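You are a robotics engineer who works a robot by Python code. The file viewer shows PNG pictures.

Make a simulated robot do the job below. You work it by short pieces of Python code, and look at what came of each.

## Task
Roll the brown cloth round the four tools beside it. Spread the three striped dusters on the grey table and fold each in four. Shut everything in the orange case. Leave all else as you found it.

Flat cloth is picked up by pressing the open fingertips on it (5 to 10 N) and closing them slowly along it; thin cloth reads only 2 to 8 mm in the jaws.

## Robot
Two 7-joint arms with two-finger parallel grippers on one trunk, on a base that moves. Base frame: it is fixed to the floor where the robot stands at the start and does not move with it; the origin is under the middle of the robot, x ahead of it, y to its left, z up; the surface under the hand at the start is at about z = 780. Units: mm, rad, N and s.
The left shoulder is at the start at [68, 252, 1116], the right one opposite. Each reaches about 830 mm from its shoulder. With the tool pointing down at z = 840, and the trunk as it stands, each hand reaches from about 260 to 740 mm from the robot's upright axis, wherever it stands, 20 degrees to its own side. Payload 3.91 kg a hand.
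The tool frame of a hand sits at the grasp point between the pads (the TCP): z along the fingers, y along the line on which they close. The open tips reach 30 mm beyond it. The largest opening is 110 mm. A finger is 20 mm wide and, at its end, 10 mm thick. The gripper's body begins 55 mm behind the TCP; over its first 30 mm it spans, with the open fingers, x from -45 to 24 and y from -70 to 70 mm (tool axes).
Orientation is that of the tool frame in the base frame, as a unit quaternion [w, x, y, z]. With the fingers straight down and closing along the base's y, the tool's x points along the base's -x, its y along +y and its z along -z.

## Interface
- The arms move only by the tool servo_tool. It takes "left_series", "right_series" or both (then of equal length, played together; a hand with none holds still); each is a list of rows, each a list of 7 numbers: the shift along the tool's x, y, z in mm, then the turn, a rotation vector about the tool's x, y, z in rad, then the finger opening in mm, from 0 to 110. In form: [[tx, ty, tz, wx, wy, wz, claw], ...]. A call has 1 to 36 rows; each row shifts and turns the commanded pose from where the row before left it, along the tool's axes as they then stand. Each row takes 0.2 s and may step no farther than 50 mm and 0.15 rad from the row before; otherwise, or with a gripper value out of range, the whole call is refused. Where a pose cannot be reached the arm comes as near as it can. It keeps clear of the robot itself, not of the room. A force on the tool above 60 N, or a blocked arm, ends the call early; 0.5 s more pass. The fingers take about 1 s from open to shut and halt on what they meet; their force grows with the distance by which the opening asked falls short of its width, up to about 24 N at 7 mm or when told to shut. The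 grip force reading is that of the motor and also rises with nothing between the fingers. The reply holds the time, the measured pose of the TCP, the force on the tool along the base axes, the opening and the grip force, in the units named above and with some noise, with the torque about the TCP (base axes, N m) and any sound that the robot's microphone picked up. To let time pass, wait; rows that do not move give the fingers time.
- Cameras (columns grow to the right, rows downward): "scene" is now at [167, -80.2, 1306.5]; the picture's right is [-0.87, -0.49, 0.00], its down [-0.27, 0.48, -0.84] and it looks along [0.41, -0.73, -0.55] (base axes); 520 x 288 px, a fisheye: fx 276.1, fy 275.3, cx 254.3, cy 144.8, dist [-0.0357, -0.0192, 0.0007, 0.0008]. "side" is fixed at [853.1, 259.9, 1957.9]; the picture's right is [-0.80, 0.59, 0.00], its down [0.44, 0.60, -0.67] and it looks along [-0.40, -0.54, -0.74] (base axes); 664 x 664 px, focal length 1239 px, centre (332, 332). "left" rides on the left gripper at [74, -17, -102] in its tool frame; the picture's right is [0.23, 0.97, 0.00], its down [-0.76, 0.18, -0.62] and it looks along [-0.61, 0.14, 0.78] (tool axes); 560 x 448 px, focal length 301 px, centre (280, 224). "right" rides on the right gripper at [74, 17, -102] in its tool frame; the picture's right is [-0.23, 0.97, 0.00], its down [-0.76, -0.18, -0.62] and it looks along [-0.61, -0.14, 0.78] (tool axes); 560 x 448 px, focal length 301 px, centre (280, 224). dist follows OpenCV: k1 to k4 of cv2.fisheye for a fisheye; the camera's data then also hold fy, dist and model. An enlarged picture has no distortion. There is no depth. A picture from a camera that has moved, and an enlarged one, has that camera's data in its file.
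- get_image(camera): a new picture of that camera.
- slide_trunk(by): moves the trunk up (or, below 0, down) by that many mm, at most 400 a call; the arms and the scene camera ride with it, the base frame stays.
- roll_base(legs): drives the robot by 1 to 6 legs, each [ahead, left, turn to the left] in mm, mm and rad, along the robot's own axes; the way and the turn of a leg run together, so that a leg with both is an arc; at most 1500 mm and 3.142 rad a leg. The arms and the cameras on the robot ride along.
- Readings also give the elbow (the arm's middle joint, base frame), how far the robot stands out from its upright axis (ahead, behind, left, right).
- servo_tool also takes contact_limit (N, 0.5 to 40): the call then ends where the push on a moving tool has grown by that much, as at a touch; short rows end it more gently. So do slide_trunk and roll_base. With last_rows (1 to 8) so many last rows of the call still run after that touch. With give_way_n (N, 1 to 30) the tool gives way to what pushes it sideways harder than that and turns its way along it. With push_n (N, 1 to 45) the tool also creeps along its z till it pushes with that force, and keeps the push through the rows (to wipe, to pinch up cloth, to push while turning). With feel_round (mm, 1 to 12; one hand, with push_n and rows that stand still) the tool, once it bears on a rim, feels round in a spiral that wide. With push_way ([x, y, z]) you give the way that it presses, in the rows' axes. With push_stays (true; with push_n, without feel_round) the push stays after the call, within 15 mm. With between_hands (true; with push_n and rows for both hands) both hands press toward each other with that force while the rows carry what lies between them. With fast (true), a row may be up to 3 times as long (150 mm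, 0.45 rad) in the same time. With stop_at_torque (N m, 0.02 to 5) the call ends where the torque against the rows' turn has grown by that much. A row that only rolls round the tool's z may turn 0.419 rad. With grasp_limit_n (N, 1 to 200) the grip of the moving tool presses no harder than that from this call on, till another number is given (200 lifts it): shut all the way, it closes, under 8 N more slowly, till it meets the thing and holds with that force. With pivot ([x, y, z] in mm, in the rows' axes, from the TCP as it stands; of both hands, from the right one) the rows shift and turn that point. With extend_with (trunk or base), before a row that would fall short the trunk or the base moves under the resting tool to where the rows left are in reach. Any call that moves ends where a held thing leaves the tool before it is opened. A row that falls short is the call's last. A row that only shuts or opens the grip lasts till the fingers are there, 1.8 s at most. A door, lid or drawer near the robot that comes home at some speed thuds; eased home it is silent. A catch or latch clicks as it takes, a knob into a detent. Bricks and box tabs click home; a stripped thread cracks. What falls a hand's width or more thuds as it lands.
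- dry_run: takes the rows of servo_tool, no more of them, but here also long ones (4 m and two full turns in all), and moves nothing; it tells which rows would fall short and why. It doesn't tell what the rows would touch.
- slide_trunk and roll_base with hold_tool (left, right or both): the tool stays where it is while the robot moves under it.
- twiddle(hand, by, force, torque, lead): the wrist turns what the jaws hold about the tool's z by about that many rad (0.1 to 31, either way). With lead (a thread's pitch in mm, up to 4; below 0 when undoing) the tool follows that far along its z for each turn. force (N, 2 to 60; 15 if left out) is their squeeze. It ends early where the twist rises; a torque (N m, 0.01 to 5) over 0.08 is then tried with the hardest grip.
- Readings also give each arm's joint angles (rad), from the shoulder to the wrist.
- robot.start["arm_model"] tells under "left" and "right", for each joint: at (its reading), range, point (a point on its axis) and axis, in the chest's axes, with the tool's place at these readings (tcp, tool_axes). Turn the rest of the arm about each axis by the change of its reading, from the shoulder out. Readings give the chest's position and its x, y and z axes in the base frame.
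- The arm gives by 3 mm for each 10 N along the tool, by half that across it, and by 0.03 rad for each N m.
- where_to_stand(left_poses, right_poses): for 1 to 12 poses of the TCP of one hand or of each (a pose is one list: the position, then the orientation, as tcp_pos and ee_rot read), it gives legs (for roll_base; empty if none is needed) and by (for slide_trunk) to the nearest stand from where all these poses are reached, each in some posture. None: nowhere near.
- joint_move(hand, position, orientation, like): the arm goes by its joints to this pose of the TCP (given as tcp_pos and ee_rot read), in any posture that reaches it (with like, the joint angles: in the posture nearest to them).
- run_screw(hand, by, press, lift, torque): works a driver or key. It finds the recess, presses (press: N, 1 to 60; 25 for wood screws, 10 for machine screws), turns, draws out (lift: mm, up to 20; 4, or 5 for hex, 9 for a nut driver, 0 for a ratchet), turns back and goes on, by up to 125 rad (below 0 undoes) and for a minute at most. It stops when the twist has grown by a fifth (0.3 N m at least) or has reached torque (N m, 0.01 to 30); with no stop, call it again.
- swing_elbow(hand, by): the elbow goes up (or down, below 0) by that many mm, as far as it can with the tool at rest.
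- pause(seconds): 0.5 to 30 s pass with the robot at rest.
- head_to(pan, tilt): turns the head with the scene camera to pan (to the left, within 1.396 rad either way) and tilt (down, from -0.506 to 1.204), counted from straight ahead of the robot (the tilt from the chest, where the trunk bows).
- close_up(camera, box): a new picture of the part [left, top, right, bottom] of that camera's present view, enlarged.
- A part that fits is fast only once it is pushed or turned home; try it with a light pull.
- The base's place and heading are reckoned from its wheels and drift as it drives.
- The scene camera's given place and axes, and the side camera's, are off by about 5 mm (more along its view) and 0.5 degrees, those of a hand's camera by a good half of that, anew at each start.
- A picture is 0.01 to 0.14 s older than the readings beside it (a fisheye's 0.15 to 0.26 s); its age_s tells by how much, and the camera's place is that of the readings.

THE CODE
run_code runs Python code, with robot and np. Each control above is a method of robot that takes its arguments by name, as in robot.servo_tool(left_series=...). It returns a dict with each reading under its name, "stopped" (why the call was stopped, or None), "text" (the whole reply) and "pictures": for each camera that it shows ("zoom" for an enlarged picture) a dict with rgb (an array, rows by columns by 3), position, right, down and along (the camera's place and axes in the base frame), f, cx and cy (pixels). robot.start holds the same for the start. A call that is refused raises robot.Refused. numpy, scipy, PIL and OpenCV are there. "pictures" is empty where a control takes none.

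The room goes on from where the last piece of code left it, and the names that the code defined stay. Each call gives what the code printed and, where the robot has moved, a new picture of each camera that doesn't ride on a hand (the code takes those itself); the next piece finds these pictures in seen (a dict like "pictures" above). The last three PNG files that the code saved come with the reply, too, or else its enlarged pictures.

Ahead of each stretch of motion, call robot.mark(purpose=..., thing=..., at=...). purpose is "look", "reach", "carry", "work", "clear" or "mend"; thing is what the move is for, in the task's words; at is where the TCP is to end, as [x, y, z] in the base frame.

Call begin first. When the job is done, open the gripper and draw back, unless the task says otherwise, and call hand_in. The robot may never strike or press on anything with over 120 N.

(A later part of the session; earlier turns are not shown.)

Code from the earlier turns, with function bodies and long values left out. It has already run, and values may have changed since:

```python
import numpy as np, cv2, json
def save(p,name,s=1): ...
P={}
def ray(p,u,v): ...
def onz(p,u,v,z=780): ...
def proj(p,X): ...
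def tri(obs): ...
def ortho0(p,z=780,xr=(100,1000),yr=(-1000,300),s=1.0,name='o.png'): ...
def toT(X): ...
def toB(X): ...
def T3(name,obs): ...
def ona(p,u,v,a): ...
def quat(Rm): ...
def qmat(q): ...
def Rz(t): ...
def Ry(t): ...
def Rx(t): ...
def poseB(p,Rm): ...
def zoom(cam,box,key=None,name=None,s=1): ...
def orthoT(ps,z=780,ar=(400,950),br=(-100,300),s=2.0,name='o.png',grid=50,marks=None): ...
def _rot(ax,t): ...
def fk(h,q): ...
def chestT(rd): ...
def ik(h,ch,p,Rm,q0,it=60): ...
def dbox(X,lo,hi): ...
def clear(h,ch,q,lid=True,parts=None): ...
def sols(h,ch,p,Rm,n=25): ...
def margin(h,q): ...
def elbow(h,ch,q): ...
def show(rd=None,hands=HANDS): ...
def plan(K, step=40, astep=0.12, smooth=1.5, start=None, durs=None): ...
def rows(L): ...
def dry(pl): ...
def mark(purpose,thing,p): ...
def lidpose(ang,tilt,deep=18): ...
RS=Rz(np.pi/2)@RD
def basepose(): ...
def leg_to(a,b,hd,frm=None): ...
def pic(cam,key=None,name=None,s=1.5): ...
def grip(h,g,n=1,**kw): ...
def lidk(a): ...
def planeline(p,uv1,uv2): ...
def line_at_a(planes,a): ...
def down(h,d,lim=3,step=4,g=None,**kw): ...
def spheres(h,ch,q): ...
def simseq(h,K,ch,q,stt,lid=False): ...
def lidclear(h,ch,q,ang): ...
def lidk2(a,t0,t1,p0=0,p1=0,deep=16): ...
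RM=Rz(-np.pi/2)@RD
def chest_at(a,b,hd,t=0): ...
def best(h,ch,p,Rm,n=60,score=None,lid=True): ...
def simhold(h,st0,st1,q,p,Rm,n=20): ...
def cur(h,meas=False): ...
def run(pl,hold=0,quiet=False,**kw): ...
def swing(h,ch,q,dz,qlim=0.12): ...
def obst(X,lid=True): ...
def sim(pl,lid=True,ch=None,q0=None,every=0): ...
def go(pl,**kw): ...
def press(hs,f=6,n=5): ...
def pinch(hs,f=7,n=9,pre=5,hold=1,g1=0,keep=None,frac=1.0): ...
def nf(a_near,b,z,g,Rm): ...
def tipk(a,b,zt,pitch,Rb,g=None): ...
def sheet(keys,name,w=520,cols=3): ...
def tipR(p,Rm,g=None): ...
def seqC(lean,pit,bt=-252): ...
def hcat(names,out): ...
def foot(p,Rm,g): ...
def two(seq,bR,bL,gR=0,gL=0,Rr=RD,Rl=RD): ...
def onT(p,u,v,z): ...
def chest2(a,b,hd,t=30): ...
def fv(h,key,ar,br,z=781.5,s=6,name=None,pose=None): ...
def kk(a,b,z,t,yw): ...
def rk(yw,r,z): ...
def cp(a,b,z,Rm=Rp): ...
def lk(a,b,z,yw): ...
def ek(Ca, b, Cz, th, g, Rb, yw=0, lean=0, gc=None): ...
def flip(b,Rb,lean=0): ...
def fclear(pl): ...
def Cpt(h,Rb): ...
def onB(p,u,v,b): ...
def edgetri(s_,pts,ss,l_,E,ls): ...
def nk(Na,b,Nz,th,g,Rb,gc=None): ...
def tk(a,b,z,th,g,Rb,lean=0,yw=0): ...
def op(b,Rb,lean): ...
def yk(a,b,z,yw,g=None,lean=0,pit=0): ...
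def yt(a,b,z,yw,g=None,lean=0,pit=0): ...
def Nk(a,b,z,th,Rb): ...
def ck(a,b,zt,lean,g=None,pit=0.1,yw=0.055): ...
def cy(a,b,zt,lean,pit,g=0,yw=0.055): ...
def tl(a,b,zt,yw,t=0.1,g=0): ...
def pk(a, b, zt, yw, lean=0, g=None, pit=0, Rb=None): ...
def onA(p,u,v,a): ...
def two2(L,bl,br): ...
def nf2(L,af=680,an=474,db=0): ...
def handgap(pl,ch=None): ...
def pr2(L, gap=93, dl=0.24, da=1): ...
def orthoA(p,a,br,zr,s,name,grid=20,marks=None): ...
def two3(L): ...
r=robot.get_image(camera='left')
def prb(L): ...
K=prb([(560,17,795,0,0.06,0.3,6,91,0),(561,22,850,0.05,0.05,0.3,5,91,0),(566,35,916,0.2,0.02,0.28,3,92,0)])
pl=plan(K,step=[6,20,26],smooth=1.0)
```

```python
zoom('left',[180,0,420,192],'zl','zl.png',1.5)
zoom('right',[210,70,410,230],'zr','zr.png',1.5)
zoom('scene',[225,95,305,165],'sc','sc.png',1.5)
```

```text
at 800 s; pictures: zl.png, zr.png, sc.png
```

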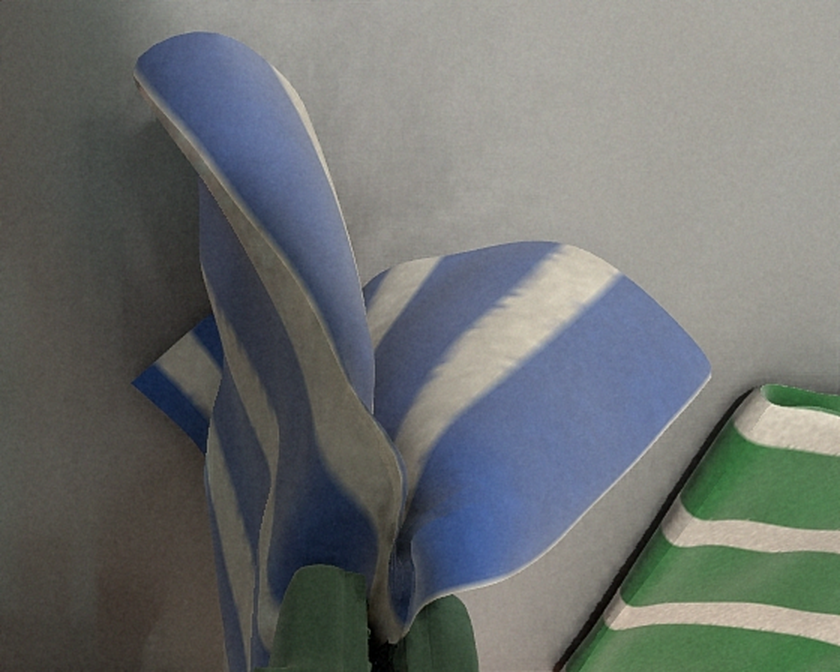

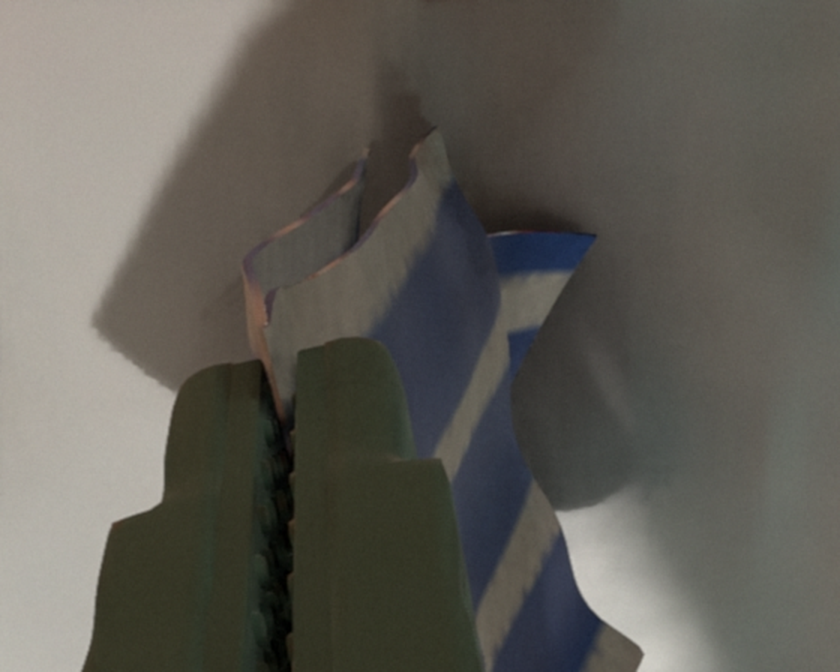

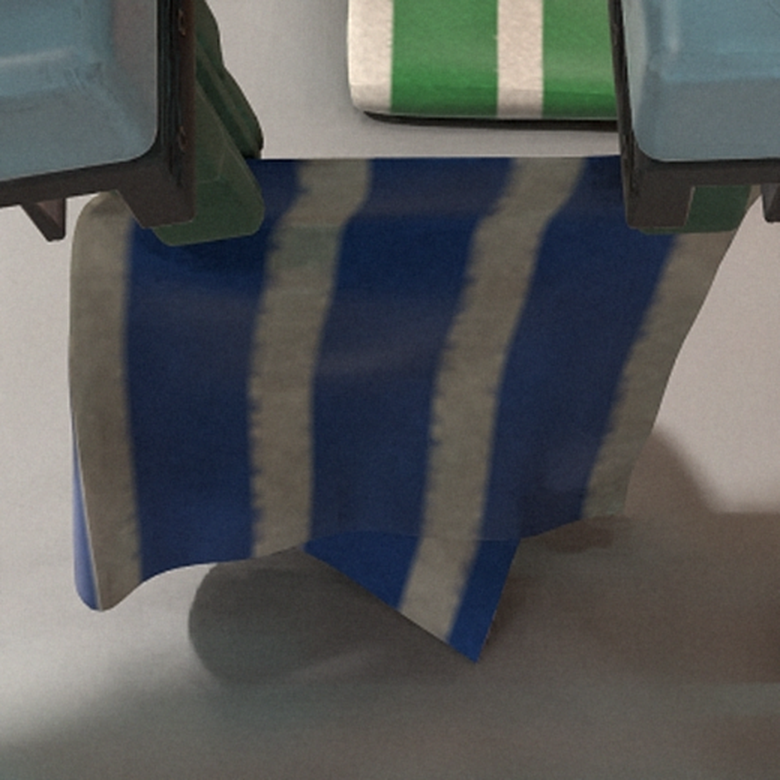

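```python
print(T3('inner corner',[(P['zl'],133/1.5,383/1.5),(P['zr'],596/1.5,236/1.5),(P['sc'],477/1.5,661/1.5)]))
def tilt(pl_,phi,g=(0,0),deep=0,pit=0.2,sh=0):
    # rigid tilt about the left tips; phi>0: the right side goes down
    Rt=Ry(-pit)@Rx(phi)
    pr=np.array(pl_)+Rt@np.array([-3,-92+sh,-deep])
    return tipR(pl_,Rt@Rx(-0.28)@RM,g[0]),tipR(pr,Rt@Rx(-0.02)@RS,g[1])
ks=[tilt((575,135,950),0.2),tilt((580,145,975),0.55)]
K={'left':[k[0] for k in ks],'right':[k[1] for k in ks]}
pl=plan(K,step=20,astep=0.08,smooth=1.0)
print(handgap(pl));sim(pl,every=3);dry(pl)
```

```text
inner corner [540.6  66.5 778.3] [3.4 4.6 1.4]
[540.6  66.5 778.3]
 hand gap (10, 5, 'body', 'body')
10
    left 0 True [563.8 136.3 942.4] el [ 475.9  491.7 1097.9] [1.84, 0.63, -1.43, 1.96, 1.28, -1.37, -0.09] (199, 'table', 'body')
    left 3 True [568.8 137.3 977.3] el [ 490.   457.8 1131.2] [1.96, 0.52, -1.45, 1.88, 1.35, -1.58, -0.06] (231, 'caseL', 'body')
    left 6 True [572.5 137.1 995.2] el [ 498.3  414.1 1157.2] [2.05, 0.39, -1.51, 1.75, 1.4, -1.78, -0.04] (223, 'caseL', 'body')
    left 8 True [ 574.3  137.  1003.3] el [ 499.7  392.4 1167.8] [2.09, 0.32, -1.54, 1.69, 1.43, -1.88, -0.04] (218, 'caseL', 'body')
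 sim left worst (199, 'table', 'body', 0) arm (250, 'cream', 'elbow', 0) ok True q [2.09, 0.32, -1.54, 1.69, 1.43, -1.88, -0.04]
    right 0 True [560.2  35.5 943.7] el [ 389.1 -237.4 1155.4] [2.06, 0.26, -1.66, 1.67, 1.4, -1.44, -0.33] (77, 'lid', 'elbow')
    right 3 True [569.4  39.5 959.1] el [ 379.1 -261.6 1144.8] [2.02, 0.34, -1.58, 1.67, 1.46, -1.32, -0.43] (66, 'lid', 'elbow')
    right 6 True [577.5  47.4 955.3] el [ 367.1 -282.3 1115.8] [1.92, 0.41, -1.5, 1.66, 1.52, -1.16, -0.56] (63, 'lid', 'elbow')
    right 8 True [581.5  51.4 952.6] el [ 360.9 -289.4 1099.5] [1.86, 0.44, -1.45, 1.64, 1.57, -1.08, -0.64] (65, 'lid', 'elbow')
 sim right worst (63, 'lid', 'elbow', 5) arm (63, 'lid', 'elbow', 5) ok True q [1.86, 0.44, -1.45, 1.64, 1.57, -1.08, -0.64]
dry 8 rows: every row is in reach
at 800 s; pictures: scene, side
```

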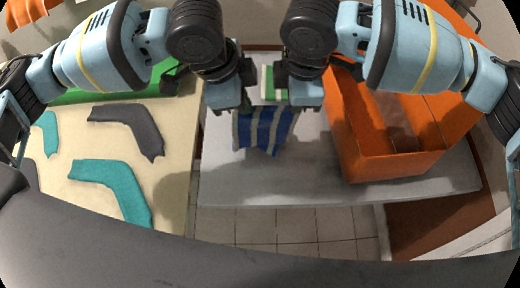

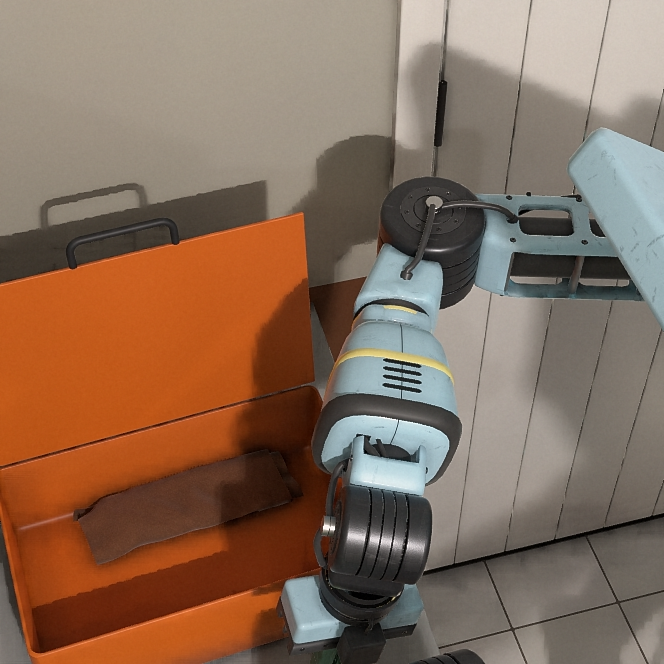

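```python
ks=[tilt((570,135,950),0.2,pit=0.1),tilt((572,145,975),0.55,pit=0)]
K={'left':[k[0] for k in ks],'right':[k[1] for k in ks]}
pl=plan(K,step=20,astep=0.08,smooth=1.0)
mark('mend','blue duster',pl['right'][-1][0])
go(pl,hold=2)
zoom('left',[130,0,430,240],'zl','zl.png',1.3)
zoom('right',[150,20,410,230],'zr','zr.png',1.3)
zoom('scene',[205,85,305,185],'sc','sc.png',1.4)
```

```text
sim left worst (199, 'table', 'body', 0) arm (250, 'cream', 'elbow', 0) ok True q [2.07, 0.3, -1.52, 1.55, 1.58, -1.91, -0.15]
 sim right worst (63, 'lid', 'elbow', 7) arm (63, 'lid', 'elbow', 7) ok True q [1.86, 0.4, -1.42, 1.55, 1.73, -1.22, -0.66]
dry 9 rows: every row is in reach
t 802.2 stopped: None | base [ 61.8 137.1] -0.178 chest z 1155.3
  left p [ 572.8  136.9 1003.7] z [-0.0, 0.26, -0.96] x [0.0, 0.96, 0.26] F [-0.8 -2.3 -2.1] op 3.5 gf 23.6 el [ 496.4  385.3 1195.9] q [2.18, 0.3, -1.67, 1.55, 1.69, -1.79, -0.16]
  right p [570.   51.4 953. ] z [0.01, 0.51, -0.86] x [-0.0, -0.86, -0.51] F [-0.7  2.   0.5] op 2.3 gf 24.0 el [ 367.5 -277.6 1100.1] q [1.86, 0.4, -1.43, 1.55, 1.73, -1.21, -0.66]
   * left_mean force [-1.58, -1.35, -1.91]
   * right_mean force [0.05, 1.74, 0.37]
   * left joints allow a turn about the tool's z of [2.793, -2.618]
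   * right joints allow a turn about the tool's z of [4.189, -2.269]
   * stops so far 1
at 803 s; pictures: scene, side, zl.png, zr.png, sc.png
```

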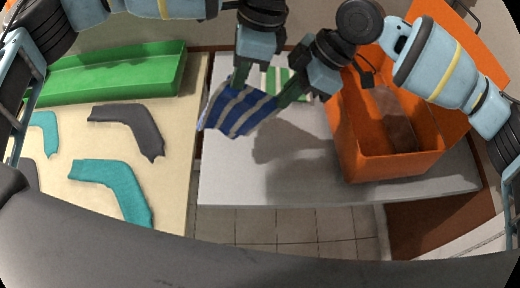

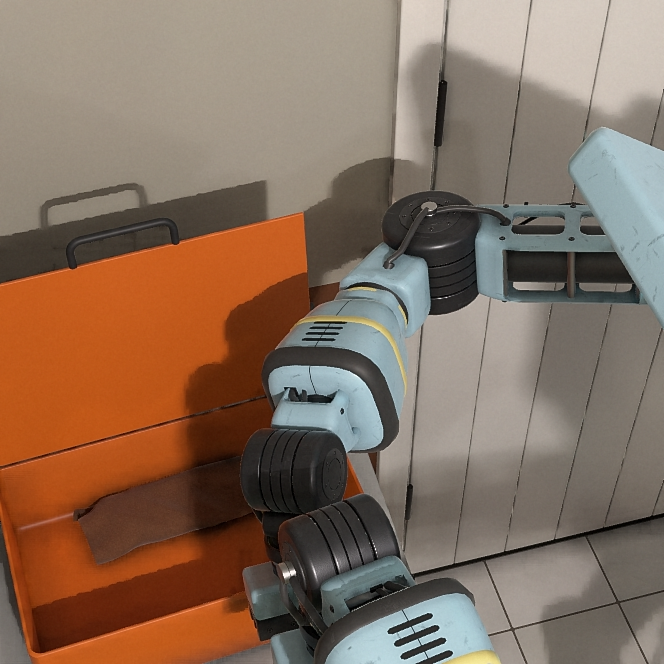

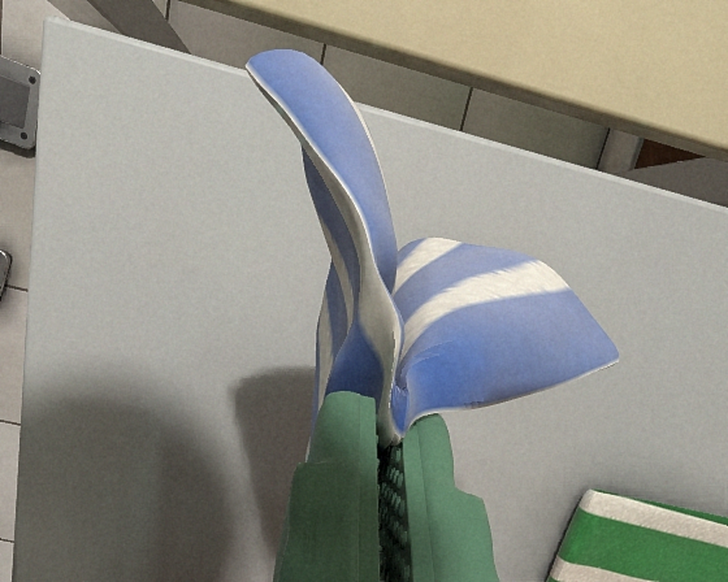

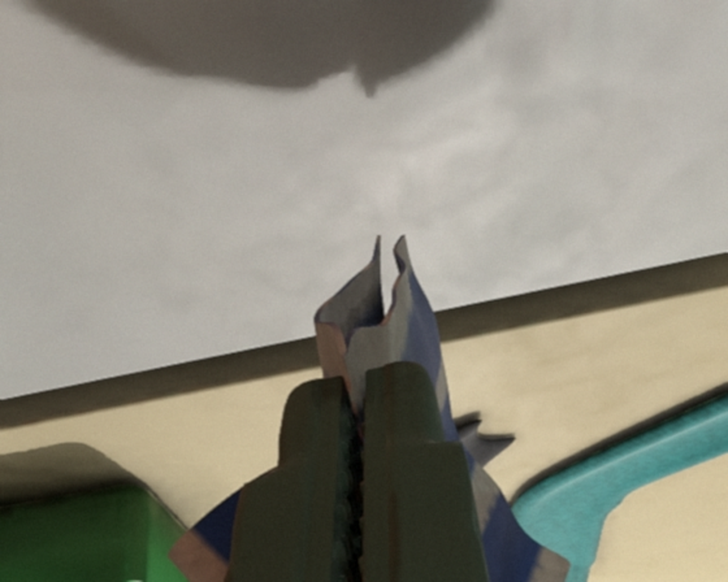

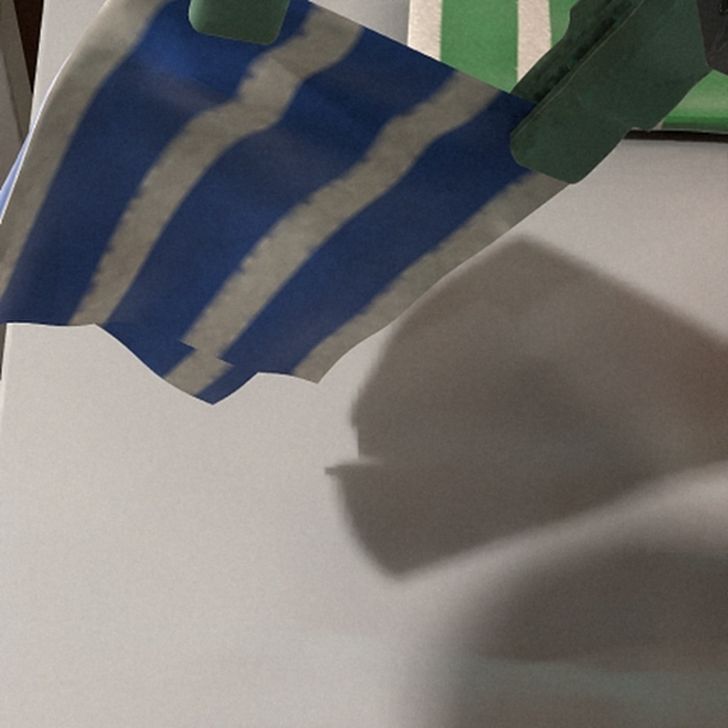

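```python
L0=(572,140,965)
K={'left':[tilt(L0,0.0,pit=0)[0],tilt(L0,0.0,pit=0)[0]],'right':[tilt(L0,0.25,pit=0)[1],tilt(L0,0.25,g=(0,24),pit=0,sh=3)[1]]}
pl=plan(K,step=20,astep=0.1,smooth=0.6,durs=[0,3])
print(handgap(pl))
mark('mend','blue duster',pl['right'][-1][0])
go(pl,hold=2)
zoom('left',[130,0,430,240],'zl','zl.png',1.3)
zoom('right',[150,20,410,230],'zr','zr.png',1.3)
zoom('scene',[200,70,310,180],'sc','sc.png',1.4)
```

```text
hand gap (11, 0, 'body', 'body')
11
 sim left worst (219, 'caseL', 'body', 0) arm (254, 'rail', 'wrist', 1) ok True q [2.03, 0.64, -1.5, 1.82, 1.66, -1.37, -0.21]
 sim right worst (64, 'lid', 'elbow', 0) arm (64, 'lid', 'elbow', 0) ok True q [2.01, 0.29, -1.53, 1.5, 1.68, -1.41, -0.54]
dry 10 rows: every row is in reach
t 805.5 stopped: None | base [ 61.8 137.1] -0.178 chest z 1154.9
  left p [572.8 148.8 994.1] z [0.0, -0.28, -0.96] x [0.0, 0.96, -0.28] F [ 0.   0.5 -0.8] op 3.5 gf 24.1 el [ 478.5  494.2 1151.8] q [2.04, 0.64, -1.5, 1.81, 1.66, -1.38, -0.22]
  right p [568.7  46.4 971.9] z [-0.01, 0.23, -0.97] x [0.0, -0.97, -0.23] F [-0.6 -0.  -0.6] op 24.2 gf 0.1 el [ 386.1 -244.9 1142. ] q [2.0, 0.29, -1.52, 1.5, 1.68, -1.43, -0.55]
   * left_mean force [0.21, 0.49, -0.83]
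   * right_mean force [-0.55, 0.17, -0.68]
   * left joints allow a turn about the tool's z of [2.793, -3.142]
   * right joints allow a turn about the tool's z of [3.491, -2.443]
   * stops so far 1
at 806 s; pictures: scene, side, zl.png, zr.png, sc.png
```

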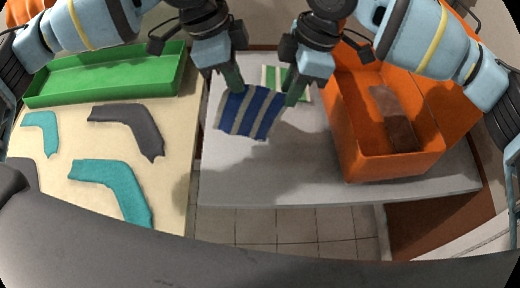

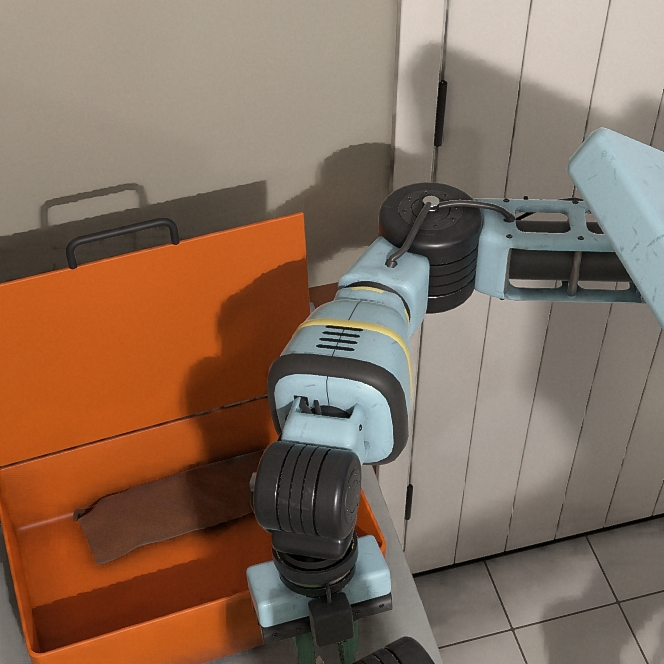

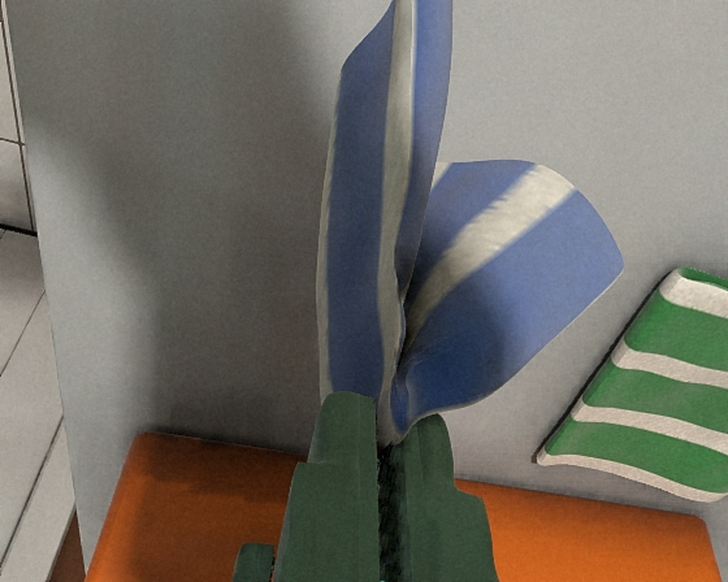

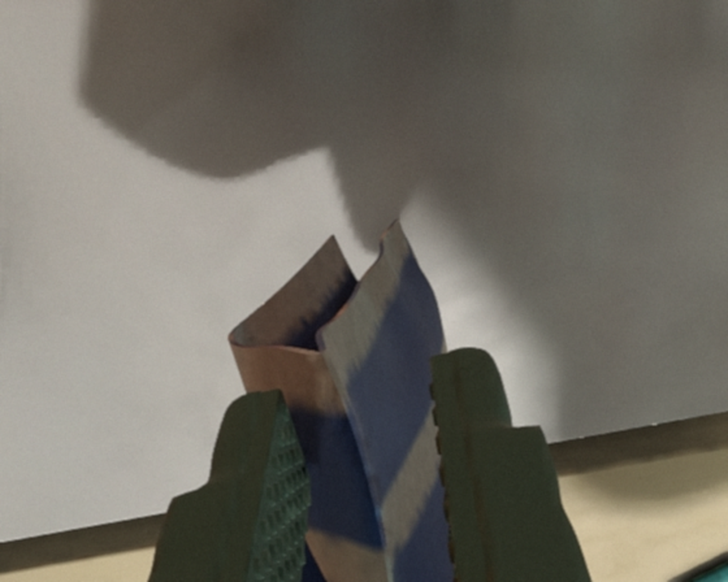

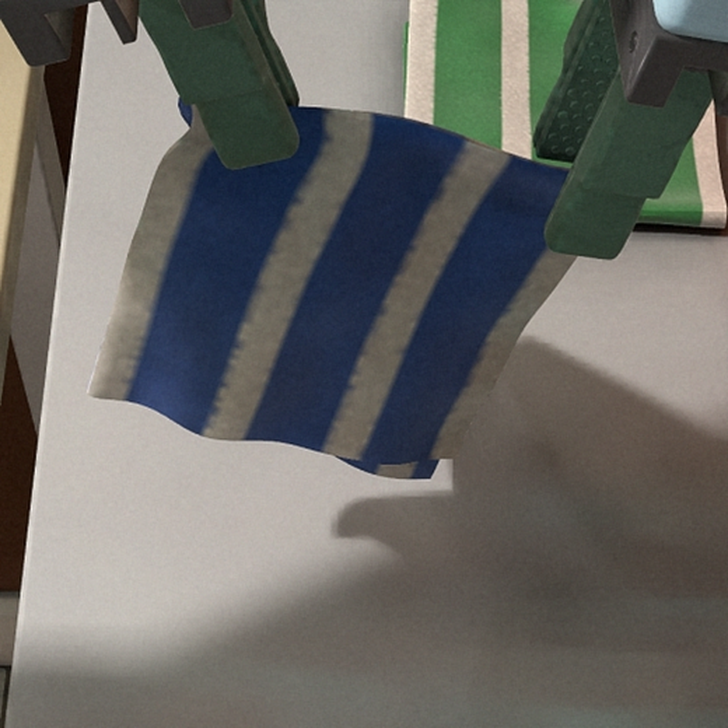

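```python
for nm,u,v in [('crest at finger',565,180),('crest mid',480,150),('crest left',340,115),('near finger tip',585,256),('outer corner',452,459),('inner corner',431,478),('spine corner',88,395),('outer edge',575,260)]:
    print(nm,onA(P['sc'],u/1.4,v/1.4,564))
p,Rm,_=cur('right');print(p+30*Rm[:,2],Rm[:,1])
print(T3('outer near corner',[(P['zr'],396/1.3,222/1.3),(P['sc'],452/1.4,459/1.4)]))
```

```text
crest at finger [564.   55.2 955. ]
crest mid [564.   78.7 966.9]
crest left [564.  115.3 980.3]
near finger tip [564.   46.4 923.7]
outer corner [564.   79.5 821.6]
inner corner [564.   86.1 810.3]
spine corner [564.  195.2 860.8]
outer edge [564.  49. 922.]
[568.5  53.2 942.7] [-1. -0.  0.]
outer near corner [558.5  79.1 827.8] [1.5 1.5]
[558.5  79.1 827.8]
at 806 s; pictures: none, as the robot has not moved
```

```python
k=tilt(L0,0.38,g=(0,24),pit=0,sh=6,deep=5)[1]
k2=(k[0],k[1],0)
pl=plan({'right':[k,k2]},step=10,astep=0.08,smooth=0.5,durs=[0,3])
mark('mend','blue duster',pl['right'][-1][0])
go(pl,hold=2)
zoom('left',[130,0,430,240],'zl','zl.png',1.3)
zoom('right',[150,20,410,230],'zr','zr.png',1.3)
zoom('scene',[200,70,310,180],'sc','sc.png',1.4)
```

```text
sim right worst (65, 'lid', 'elbow', 3) arm (65, 'lid', 'elbow', 3) ok True q [1.93, 0.33, -1.48, 1.53, 1.68, -1.32, -0.58]
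dry 6 rows: every row is in reach
t 808.3 stopped: None | base [ 61.8 137.1] -0.178 chest z 1154.9
  right p [569.1  51.7 956.7] z [0.0, 0.35, -0.94] x [0.0, -0.94, -0.35] F [-0.6  0.3 -0.5] op 3.2 gf 23.8 el [ 379.4 -258.2 1118.7] q [1.93, 0.33, -1.48, 1.52, 1.67, -1.33, -0.58]
   * left_mean force [0.23, 0.29, -0.94]
   * right_mean force [-0.65, 0.28, -0.55]
   * right joints allow a turn about the tool's z of [3.665, -2.269]
   * stops so far 1
at 809 s; pictures: scene, side, zl.png, zr.png, sc.png
```

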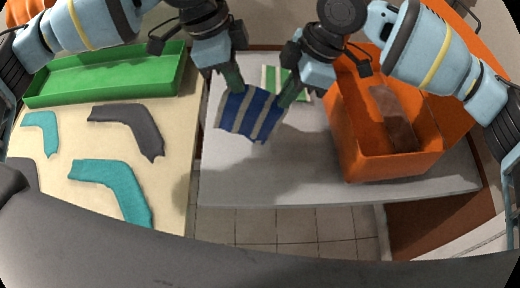

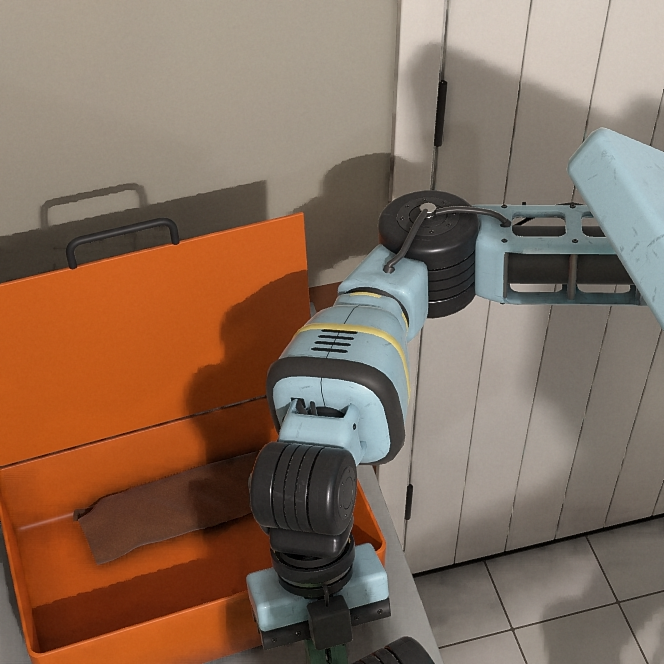

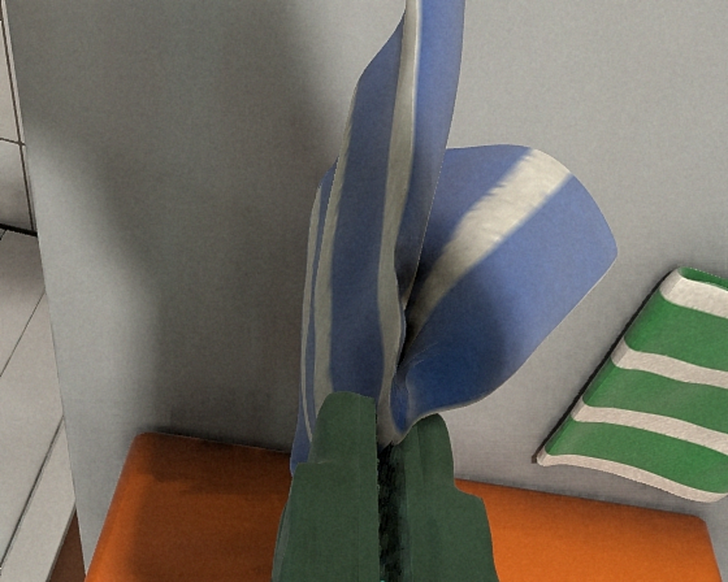

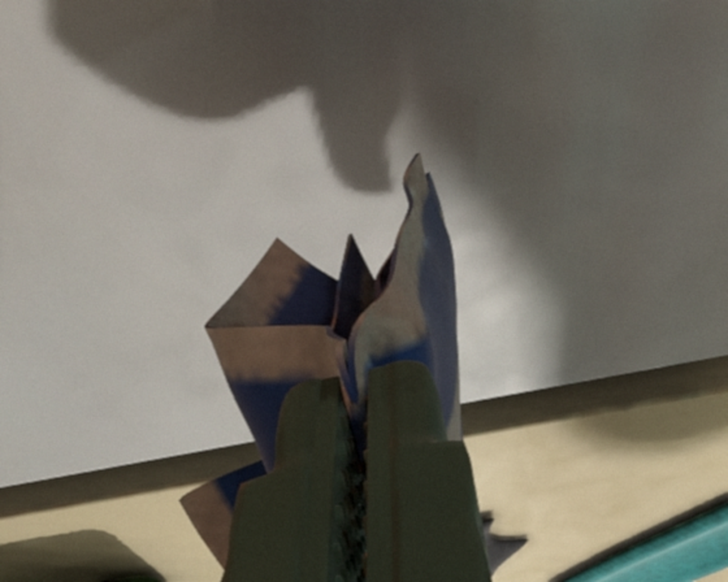

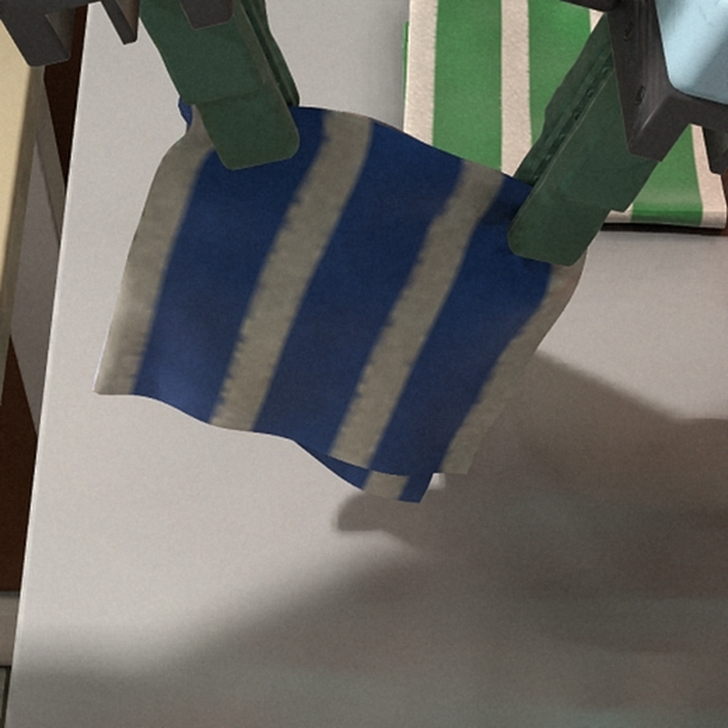

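```python
k=tilt(L0,0.04,g=(0,0),pit=0,sh=5,deep=5)[1]
kl=tipR(L0,Rx(-0.31)@RM,0)
pl=plan({'left':[kl],'right':[k]},step=10,astep=0.08,smooth=0.8)
print(handgap(pl))
mark('mend','blue duster',pl['right'][-1][0])
go(pl,hold=2)
zoom('left',[130,0,430,240],'zl','zl.png',1.3)
zoom('right',[150,20,410,230],'zr','zr.png',1.3)
zoom('scene',[200,70,310,180],'sc','sc.png',1.4)
```

```text
hand gap (16, 6, 'body', 'body')
16
 sim left worst (258, 'rail', 'wrist', 0) arm (258, 'rail', 'wrist', 0) ok True q [2.02, 0.65, -1.49, 1.83, 1.66, -1.35, -0.22]
 sim right worst (66, 'lid', 'elbow', 0) arm (66, 'lid', 'elbow', 0) ok True q [2.09, 0.17, -1.57, 1.43, 1.65, -1.57, -0.49]
dry 6 rows: every row is in reach
t 810.2 stopped: None | base [ 61.8 137.1] -0.178 chest z 1155.3
  left p [571.4 148.9 993.1] z [0.0, -0.3, -0.95] x [0.0, 0.95, -0.3] F [-0.1  0.3 -0.6] op 3.5 gf 24.0 el [ 477.   498.8 1149.1] q [2.02, 0.65, -1.49, 1.83, 1.66, -1.35, -0.22]
  right p [568.7  52.3 986.3] z [-0.0, 0.02, -1.0] x [-0.0, -1.0, -0.02] F [-0.7  0.2 -0.8] op 3.2 gf 23.9 el [ 397.9 -208.2 1171.2] q [2.09, 0.17, -1.58, 1.43, 1.65, -1.56, -0.49]
   * left_mean force [0.08, 0.22, -0.65]
   * right_mean force [-0.66, 0.33, -0.81]
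   * left joints allow a turn about the tool's z of [2.793, -2.618]
   * right joints allow a turn about the tool's z of [3.491, -2.443]
   * stops so far 1
at 811 s; pictures: scene, side, zl.png, zr.png, sc.png
```

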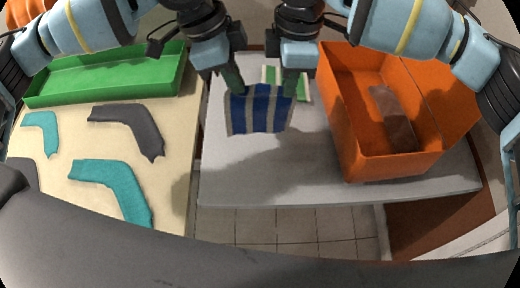

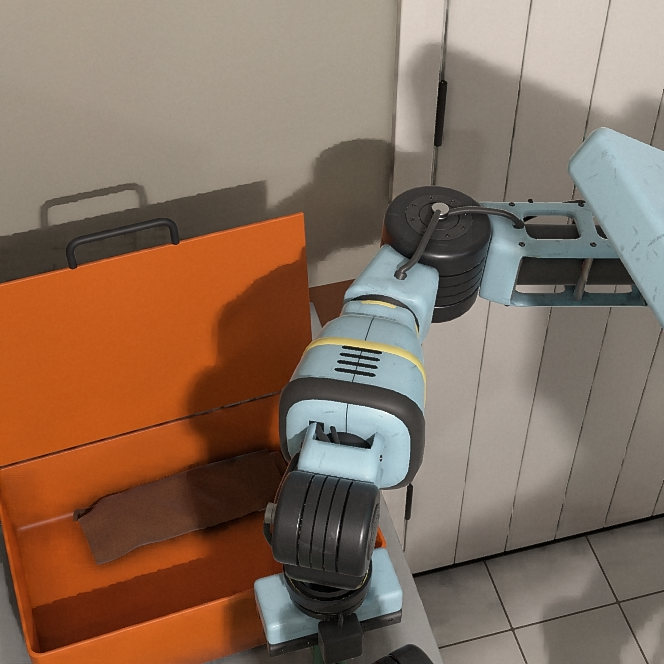

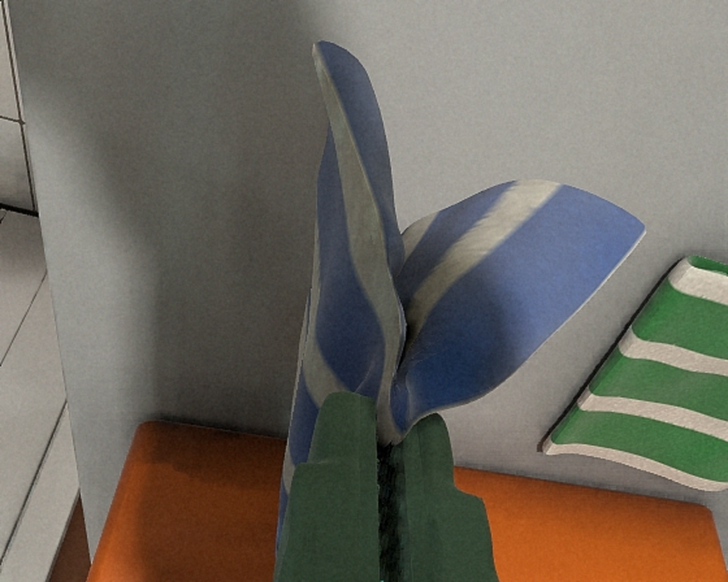

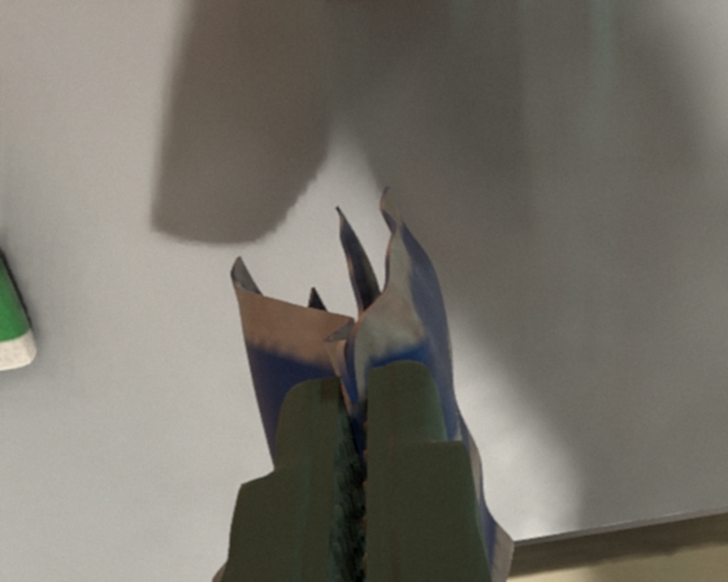

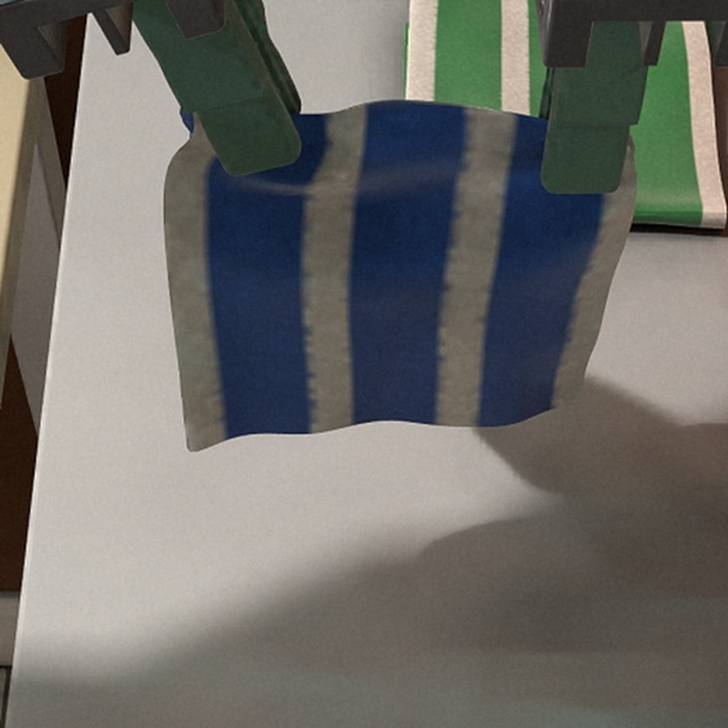

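```python
def prc(L,gap=87,da=3,dz=6):
    # a,b(right tips),z(left tips),pitch,lean right,g ; left lean = right+0.32
    out={'left':[],'right':[]}
    for a,b,z,p,ln,g in L:
        pl_=np.array([a,b+gap,z]);out['left'].append(tipR(pl_,Ry(-p)@Rx(-(ln+0.32))@RM,g))
        dd=min(dz,max(0,(z-789)/2))
        out['right'].append(tipR(pl_+Ry(-p)@np.array([-da,-gap,-dd]),Ry(-p)@Rx(-ln)@RS,g))
    return out
LB=[(700,95,945,0.45,-0.08,0),(800,111,922,0.85,-0.12,0),(848,112,906,1.02,-0.13,0),(846,112,888,1.0,-0.13,0),(822,112,876,0.84,-0.13,0),(775,112,838,0.56,-0.13,0),(732,112,804,0.38,-0.13,0),(720,112,791,0.33,-0.13,0)]
pl=plan(prc(LB),step=[36,36,26,9,16,22,20,9],smooth=1.2)
print(handgap(pl));sim(pl,every=4);dry(pl);print(fclear(pl))
```

```text
hand gap (13, 21, 'body', 'body')
13
    left 0 True [571.4 148.9 993.1] el [ 476.7  499.  1149.1] [2.02, 0.65, -1.49, 1.83, 1.66, -1.35, -0.22] (260, 'table', 'body')
    left 4 True [672.2 183.8 974. ] el [ 471.8  510.6 1145.4] [2.02, 0.69, -1.57, 1.74, 1.28, -1.2, -0.33] (210, 'wallB', 'body')
    left 8 True [778.9 203.4 940.5] el [ 475.1  498.4 1112.4] [1.91, 0.65, -1.65, 1.56, 0.69, -0.92, -0.23] (140, 'wallB', 'body')
    left 12 True [818.3 204.7 903.9] el [ 478.5  476.3 1082.9] [1.81, 0.58, -1.66, 1.38, 0.46, -0.79, -0.14] (90, 'tray', 'cam')
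    left 16 True [758.6 204.7 862.3] el [ 479.6  480.1 1095.7] [1.86, 0.59, -1.7, 1.41, 1.01, -0.91, -0.39] (95, 'tray', 'cam')
    left 20 True [712.8 204.7 821.7] el [ 476.9  481.2 1083.1] [1.82, 0.59, -1.71, 1.43, 1.2, -0.97, -0.46] (71, 'table', 'body')
    left 21 True [710.5 204.7 818.9] el [ 476.7  481.  1082. ] [1.81, 0.59, -1.71, 1.43, 1.21, -0.98, -0.46] (69, 'table', 'body')
 sim left worst (69, 'table', 'body', 21) arm (162, 'tray', 'wrist', 21) ok True q [1.81, 0.59, -1.71, 1.43, 1.21, -0.98, -0.46]
    right 0 True [568.7  52.3 986.3] el [ 397.5 -208.3 1170.5] [2.09, 0.17, -1.58, 1.43, 1.65, -1.57, -0.49] (97, 'lid', 'elbow')
    right 4 True [671.5  87.3 967.9] el [ 406.6 -167.3 1157.4] [2.06, 0.05, -1.64, 1.22, 1.33, -1.25, -0.54] (125, 'lid', 'elbow')
    right 8 True [781.1 106.9 934.6] el [ 408.3 -113.3 1114. ] [1.94, -0.12, -1.75, 0.87, 0.91, -0.78, -0.46] (98, 'caseL', 'cam')
    right 12 True [821.3 108.1 898.2] el [ 392.9  -44.1 1074.6] [1.8, -0.32, -1.76, 0.38, 0.89, -0.49, -0.61] (65, 'caseL', 'cam')
    right 16 True [759.1 108.1 855.9] el [ 398.6  -71.5 1076.2] [1.8, -0.24, -1.65, 0.56, 1.2, -0.86, -0.85] (63, 'caseL', 'cam')
    right 20 True [710.7 108.1 819. ] el [ 397.2  -84.5 1062.9] [1.76, -0.2, -1.63, 0.65, 1.29, -1.02, -0.86] (59, 'caseL', 'cam')
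    right 21 True [707.8 108.1 817.2] el [ 397.1  -85.5 1062.1] [1.76, -0.19, -1.62, 0.66, 1.29, -1.03, -0.85] (58, 'caseL', 'cam')
 sim right worst (58, 'caseL', 'cam', 21) arm (87, 'caseL', 'fore', 21) ok True q [1.76, -0.19, -1.62, 0.66, 1.29, -1.03, -0.85]
dry 21 rows: right hand would fall short: row 11 (row 11: the arm would meet the robot's body; short by 7.0 mm and 0.0 rad; another posture of the arm reaches the last pose; with extend_with the robot looks for a place from which the rows are in reach)
 fingers vs table left (np.float64(5.8), 21, array([711., 210., 786.]))
 fingers vs table right (np.float64(4.5), 21, array([708., 101., 784.]))
None
at 811 s; pictures: scene, side
```

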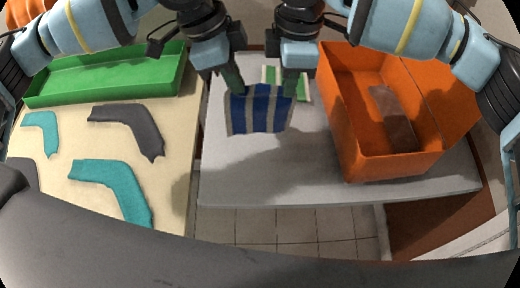

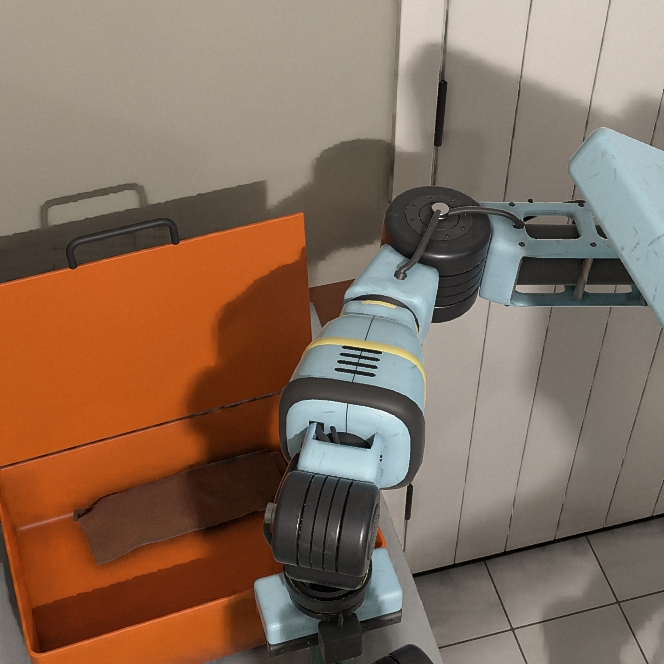

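```python
LB=[(700,95,945,0.45,-0.12,0),(800,110,922,0.87,-0.22,0),(846,111,906,1.04,-0.24,0),(844,111,888,1.03,-0.24,0),(822,111,876,0.88,-0.22,0),(775,111,838,0.58,-0.17,0),(732,111,804,0.39,-0.13,0),(720,111,791,0.34,-0.12,0)]
pl=plan(prc(LB),step=[36,36,26,9,16,22,20,9],smooth=1.2)
print(handgap(pl));sim(pl,every=4);ok=dry(pl);print(fclear(pl))
if ok:
    mark('work','blue duster',pl['right'][-1][0])
    run(pl)
    zoom('scene',[185,30,325,160],'sc','sc.png',1.3)
    pic('right','r','r.png',1.3);pic('left','l','l.png',1.3)
```

```text
hand gap (13, 21, 'body', 'body')
13
    left 0 True [571.4 148.9 993.1] el [ 476.7  499.  1149.1] [2.02, 0.65, -1.49, 1.83, 1.66, -1.35, -0.22] (260, 'table', 'body')
    left 4 True [672.  182.8 974.3] el [ 474.4  504.7 1148.8] [2.03, 0.67, -1.59, 1.74, 1.27, -1.24, -0.31] (210, 'wallB', 'body')
    left 8 True [773.4 199.2 942.2] el [ 481.4  483.7 1121. ] [1.95, 0.6, -1.7, 1.57, 0.67, -1.04, -0.16] (147, 'wallB', 'body')
    left 12 True [816.4 200.5 904.2] el [ 484.6  459.  1088.4] [1.84, 0.52, -1.73, 1.37, 0.39, -0.92, -0.03] (98, 'tray', 'cam')
    left 16 True [759.  202.5 862.9] el [ 482.   474.  1098.6] [1.87, 0.57, -1.73, 1.42, 0.96, -0.94, -0.33] (95, 'table', 'body')
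    left 20 True [712.6 203.9 821.6] el [ 476.7  482.3 1084.5] [1.82, 0.59, -1.72, 1.44, 1.19, -0.96, -0.45] (70, 'table', 'body')
    left 21 True [710.2 204.  818.7] el [ 476.4  482.5 1083.1] [1.82, 0.6, -1.72, 1.43, 1.2, -0.96, -0.45] (68, 'table', 'body')
 sim left worst (68, 'table', 'body', 21) arm (162, 'tray', 'wrist', 21) ok True q [1.82, 0.6, -1.72, 1.43, 1.2, -0.96, -0.45]
    right 0 True [568.7  52.3 986.3] el [ 397.5 -208.3 1170.5] [2.09, 0.17, -1.58, 1.43, 1.65, -1.57, -0.49] (97, 'lid', 'elbow')
    right 4 True [671.5  86.2 967.8] el [ 405.6 -174.1 1154.3] [2.05, 0.07, -1.63, 1.24, 1.34, -1.23, -0.55] (119, 'lid', 'elbow')
    right 8 True [776.3 102.7 935.7] el [ 407.4 -138.2 1109. ] [1.92, -0.04, -1.71, 0.95, 0.93, -0.72, -0.51] (86, 'caseL', 'cam')
    right 12 True [820.6 103.9 898.1] el [ 398.7  -80.6 1070.9] [1.8, -0.21, -1.73, 0.54, 0.84, -0.41, -0.59] (48, 'caseL', 'cam')
    right 16 True [759.9 105.9 856.2] el [ 400.7  -87.9 1076. ] [1.81, -0.19, -1.67, 0.64, 1.21, -0.81, -0.82] (55, 'caseL', 'cam')
    right 20 True [710.5 107.3 818.9] el [ 398.2  -87.1 1065.6] [1.78, -0.19, -1.66, 0.67, 1.3, -1.01, -0.83] (59, 'caseL', 'cam')
    right 21 True [707.6 107.4 817.1] el [ 398.1  -87.5 1065. ] [1.77, -0.19, -1.67, 0.68, 1.31, -1.02, -0.83] (59, 'caseL', 'cam')
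 sim right worst (48, 'caseL', 'cam', 12) arm (80, 'caseL', 'fore', 12) ok True q [1.77, -0.19, -1.67, 0.68, 1.31, -1.02, -0.83]
dry 21 rows: every row is in reach
 fingers vs table left (np.float64(5.6), 21, array([711., 209., 786.]))
 fingers vs table right (np.float64(4.5), 21, array([709., 100., 784.]))
None
t 815.3 stopped: None | base [ 61.8 137.1] -0.178 chest z 1154.7
  left p [709.2 203.7 818.5] z [0.33, -0.2, -0.92] x [0.06, 0.98, -0.19] F [0.6 0.4 0.2] op 3.2 gf 24.3 el [ 475.4  483.4 1078. ] q [1.8, 0.6, -1.69, 1.44, 1.19, -0.97, -0.45]
  right p [708.7 108.2 819.2] z [0.33, 0.12, -0.94] x [0.04, -0.99, -0.12] F [0.4 0.1 3.7] op 3.0 gf 23.9 el [ 397.7  -86.3 1064.1] q [1.77, -0.19, -1.64, 0.67, 1.29, -1.03, -0.84]
   * left joints allow a turn about the tool's z of [2.618, -4.538]
   * right joints allow a turn about the tool's z of [3.84, -2.094]
   * stops so far 1
at 815 s; pictures: scene, side, sc.png, r.png, l.png
```

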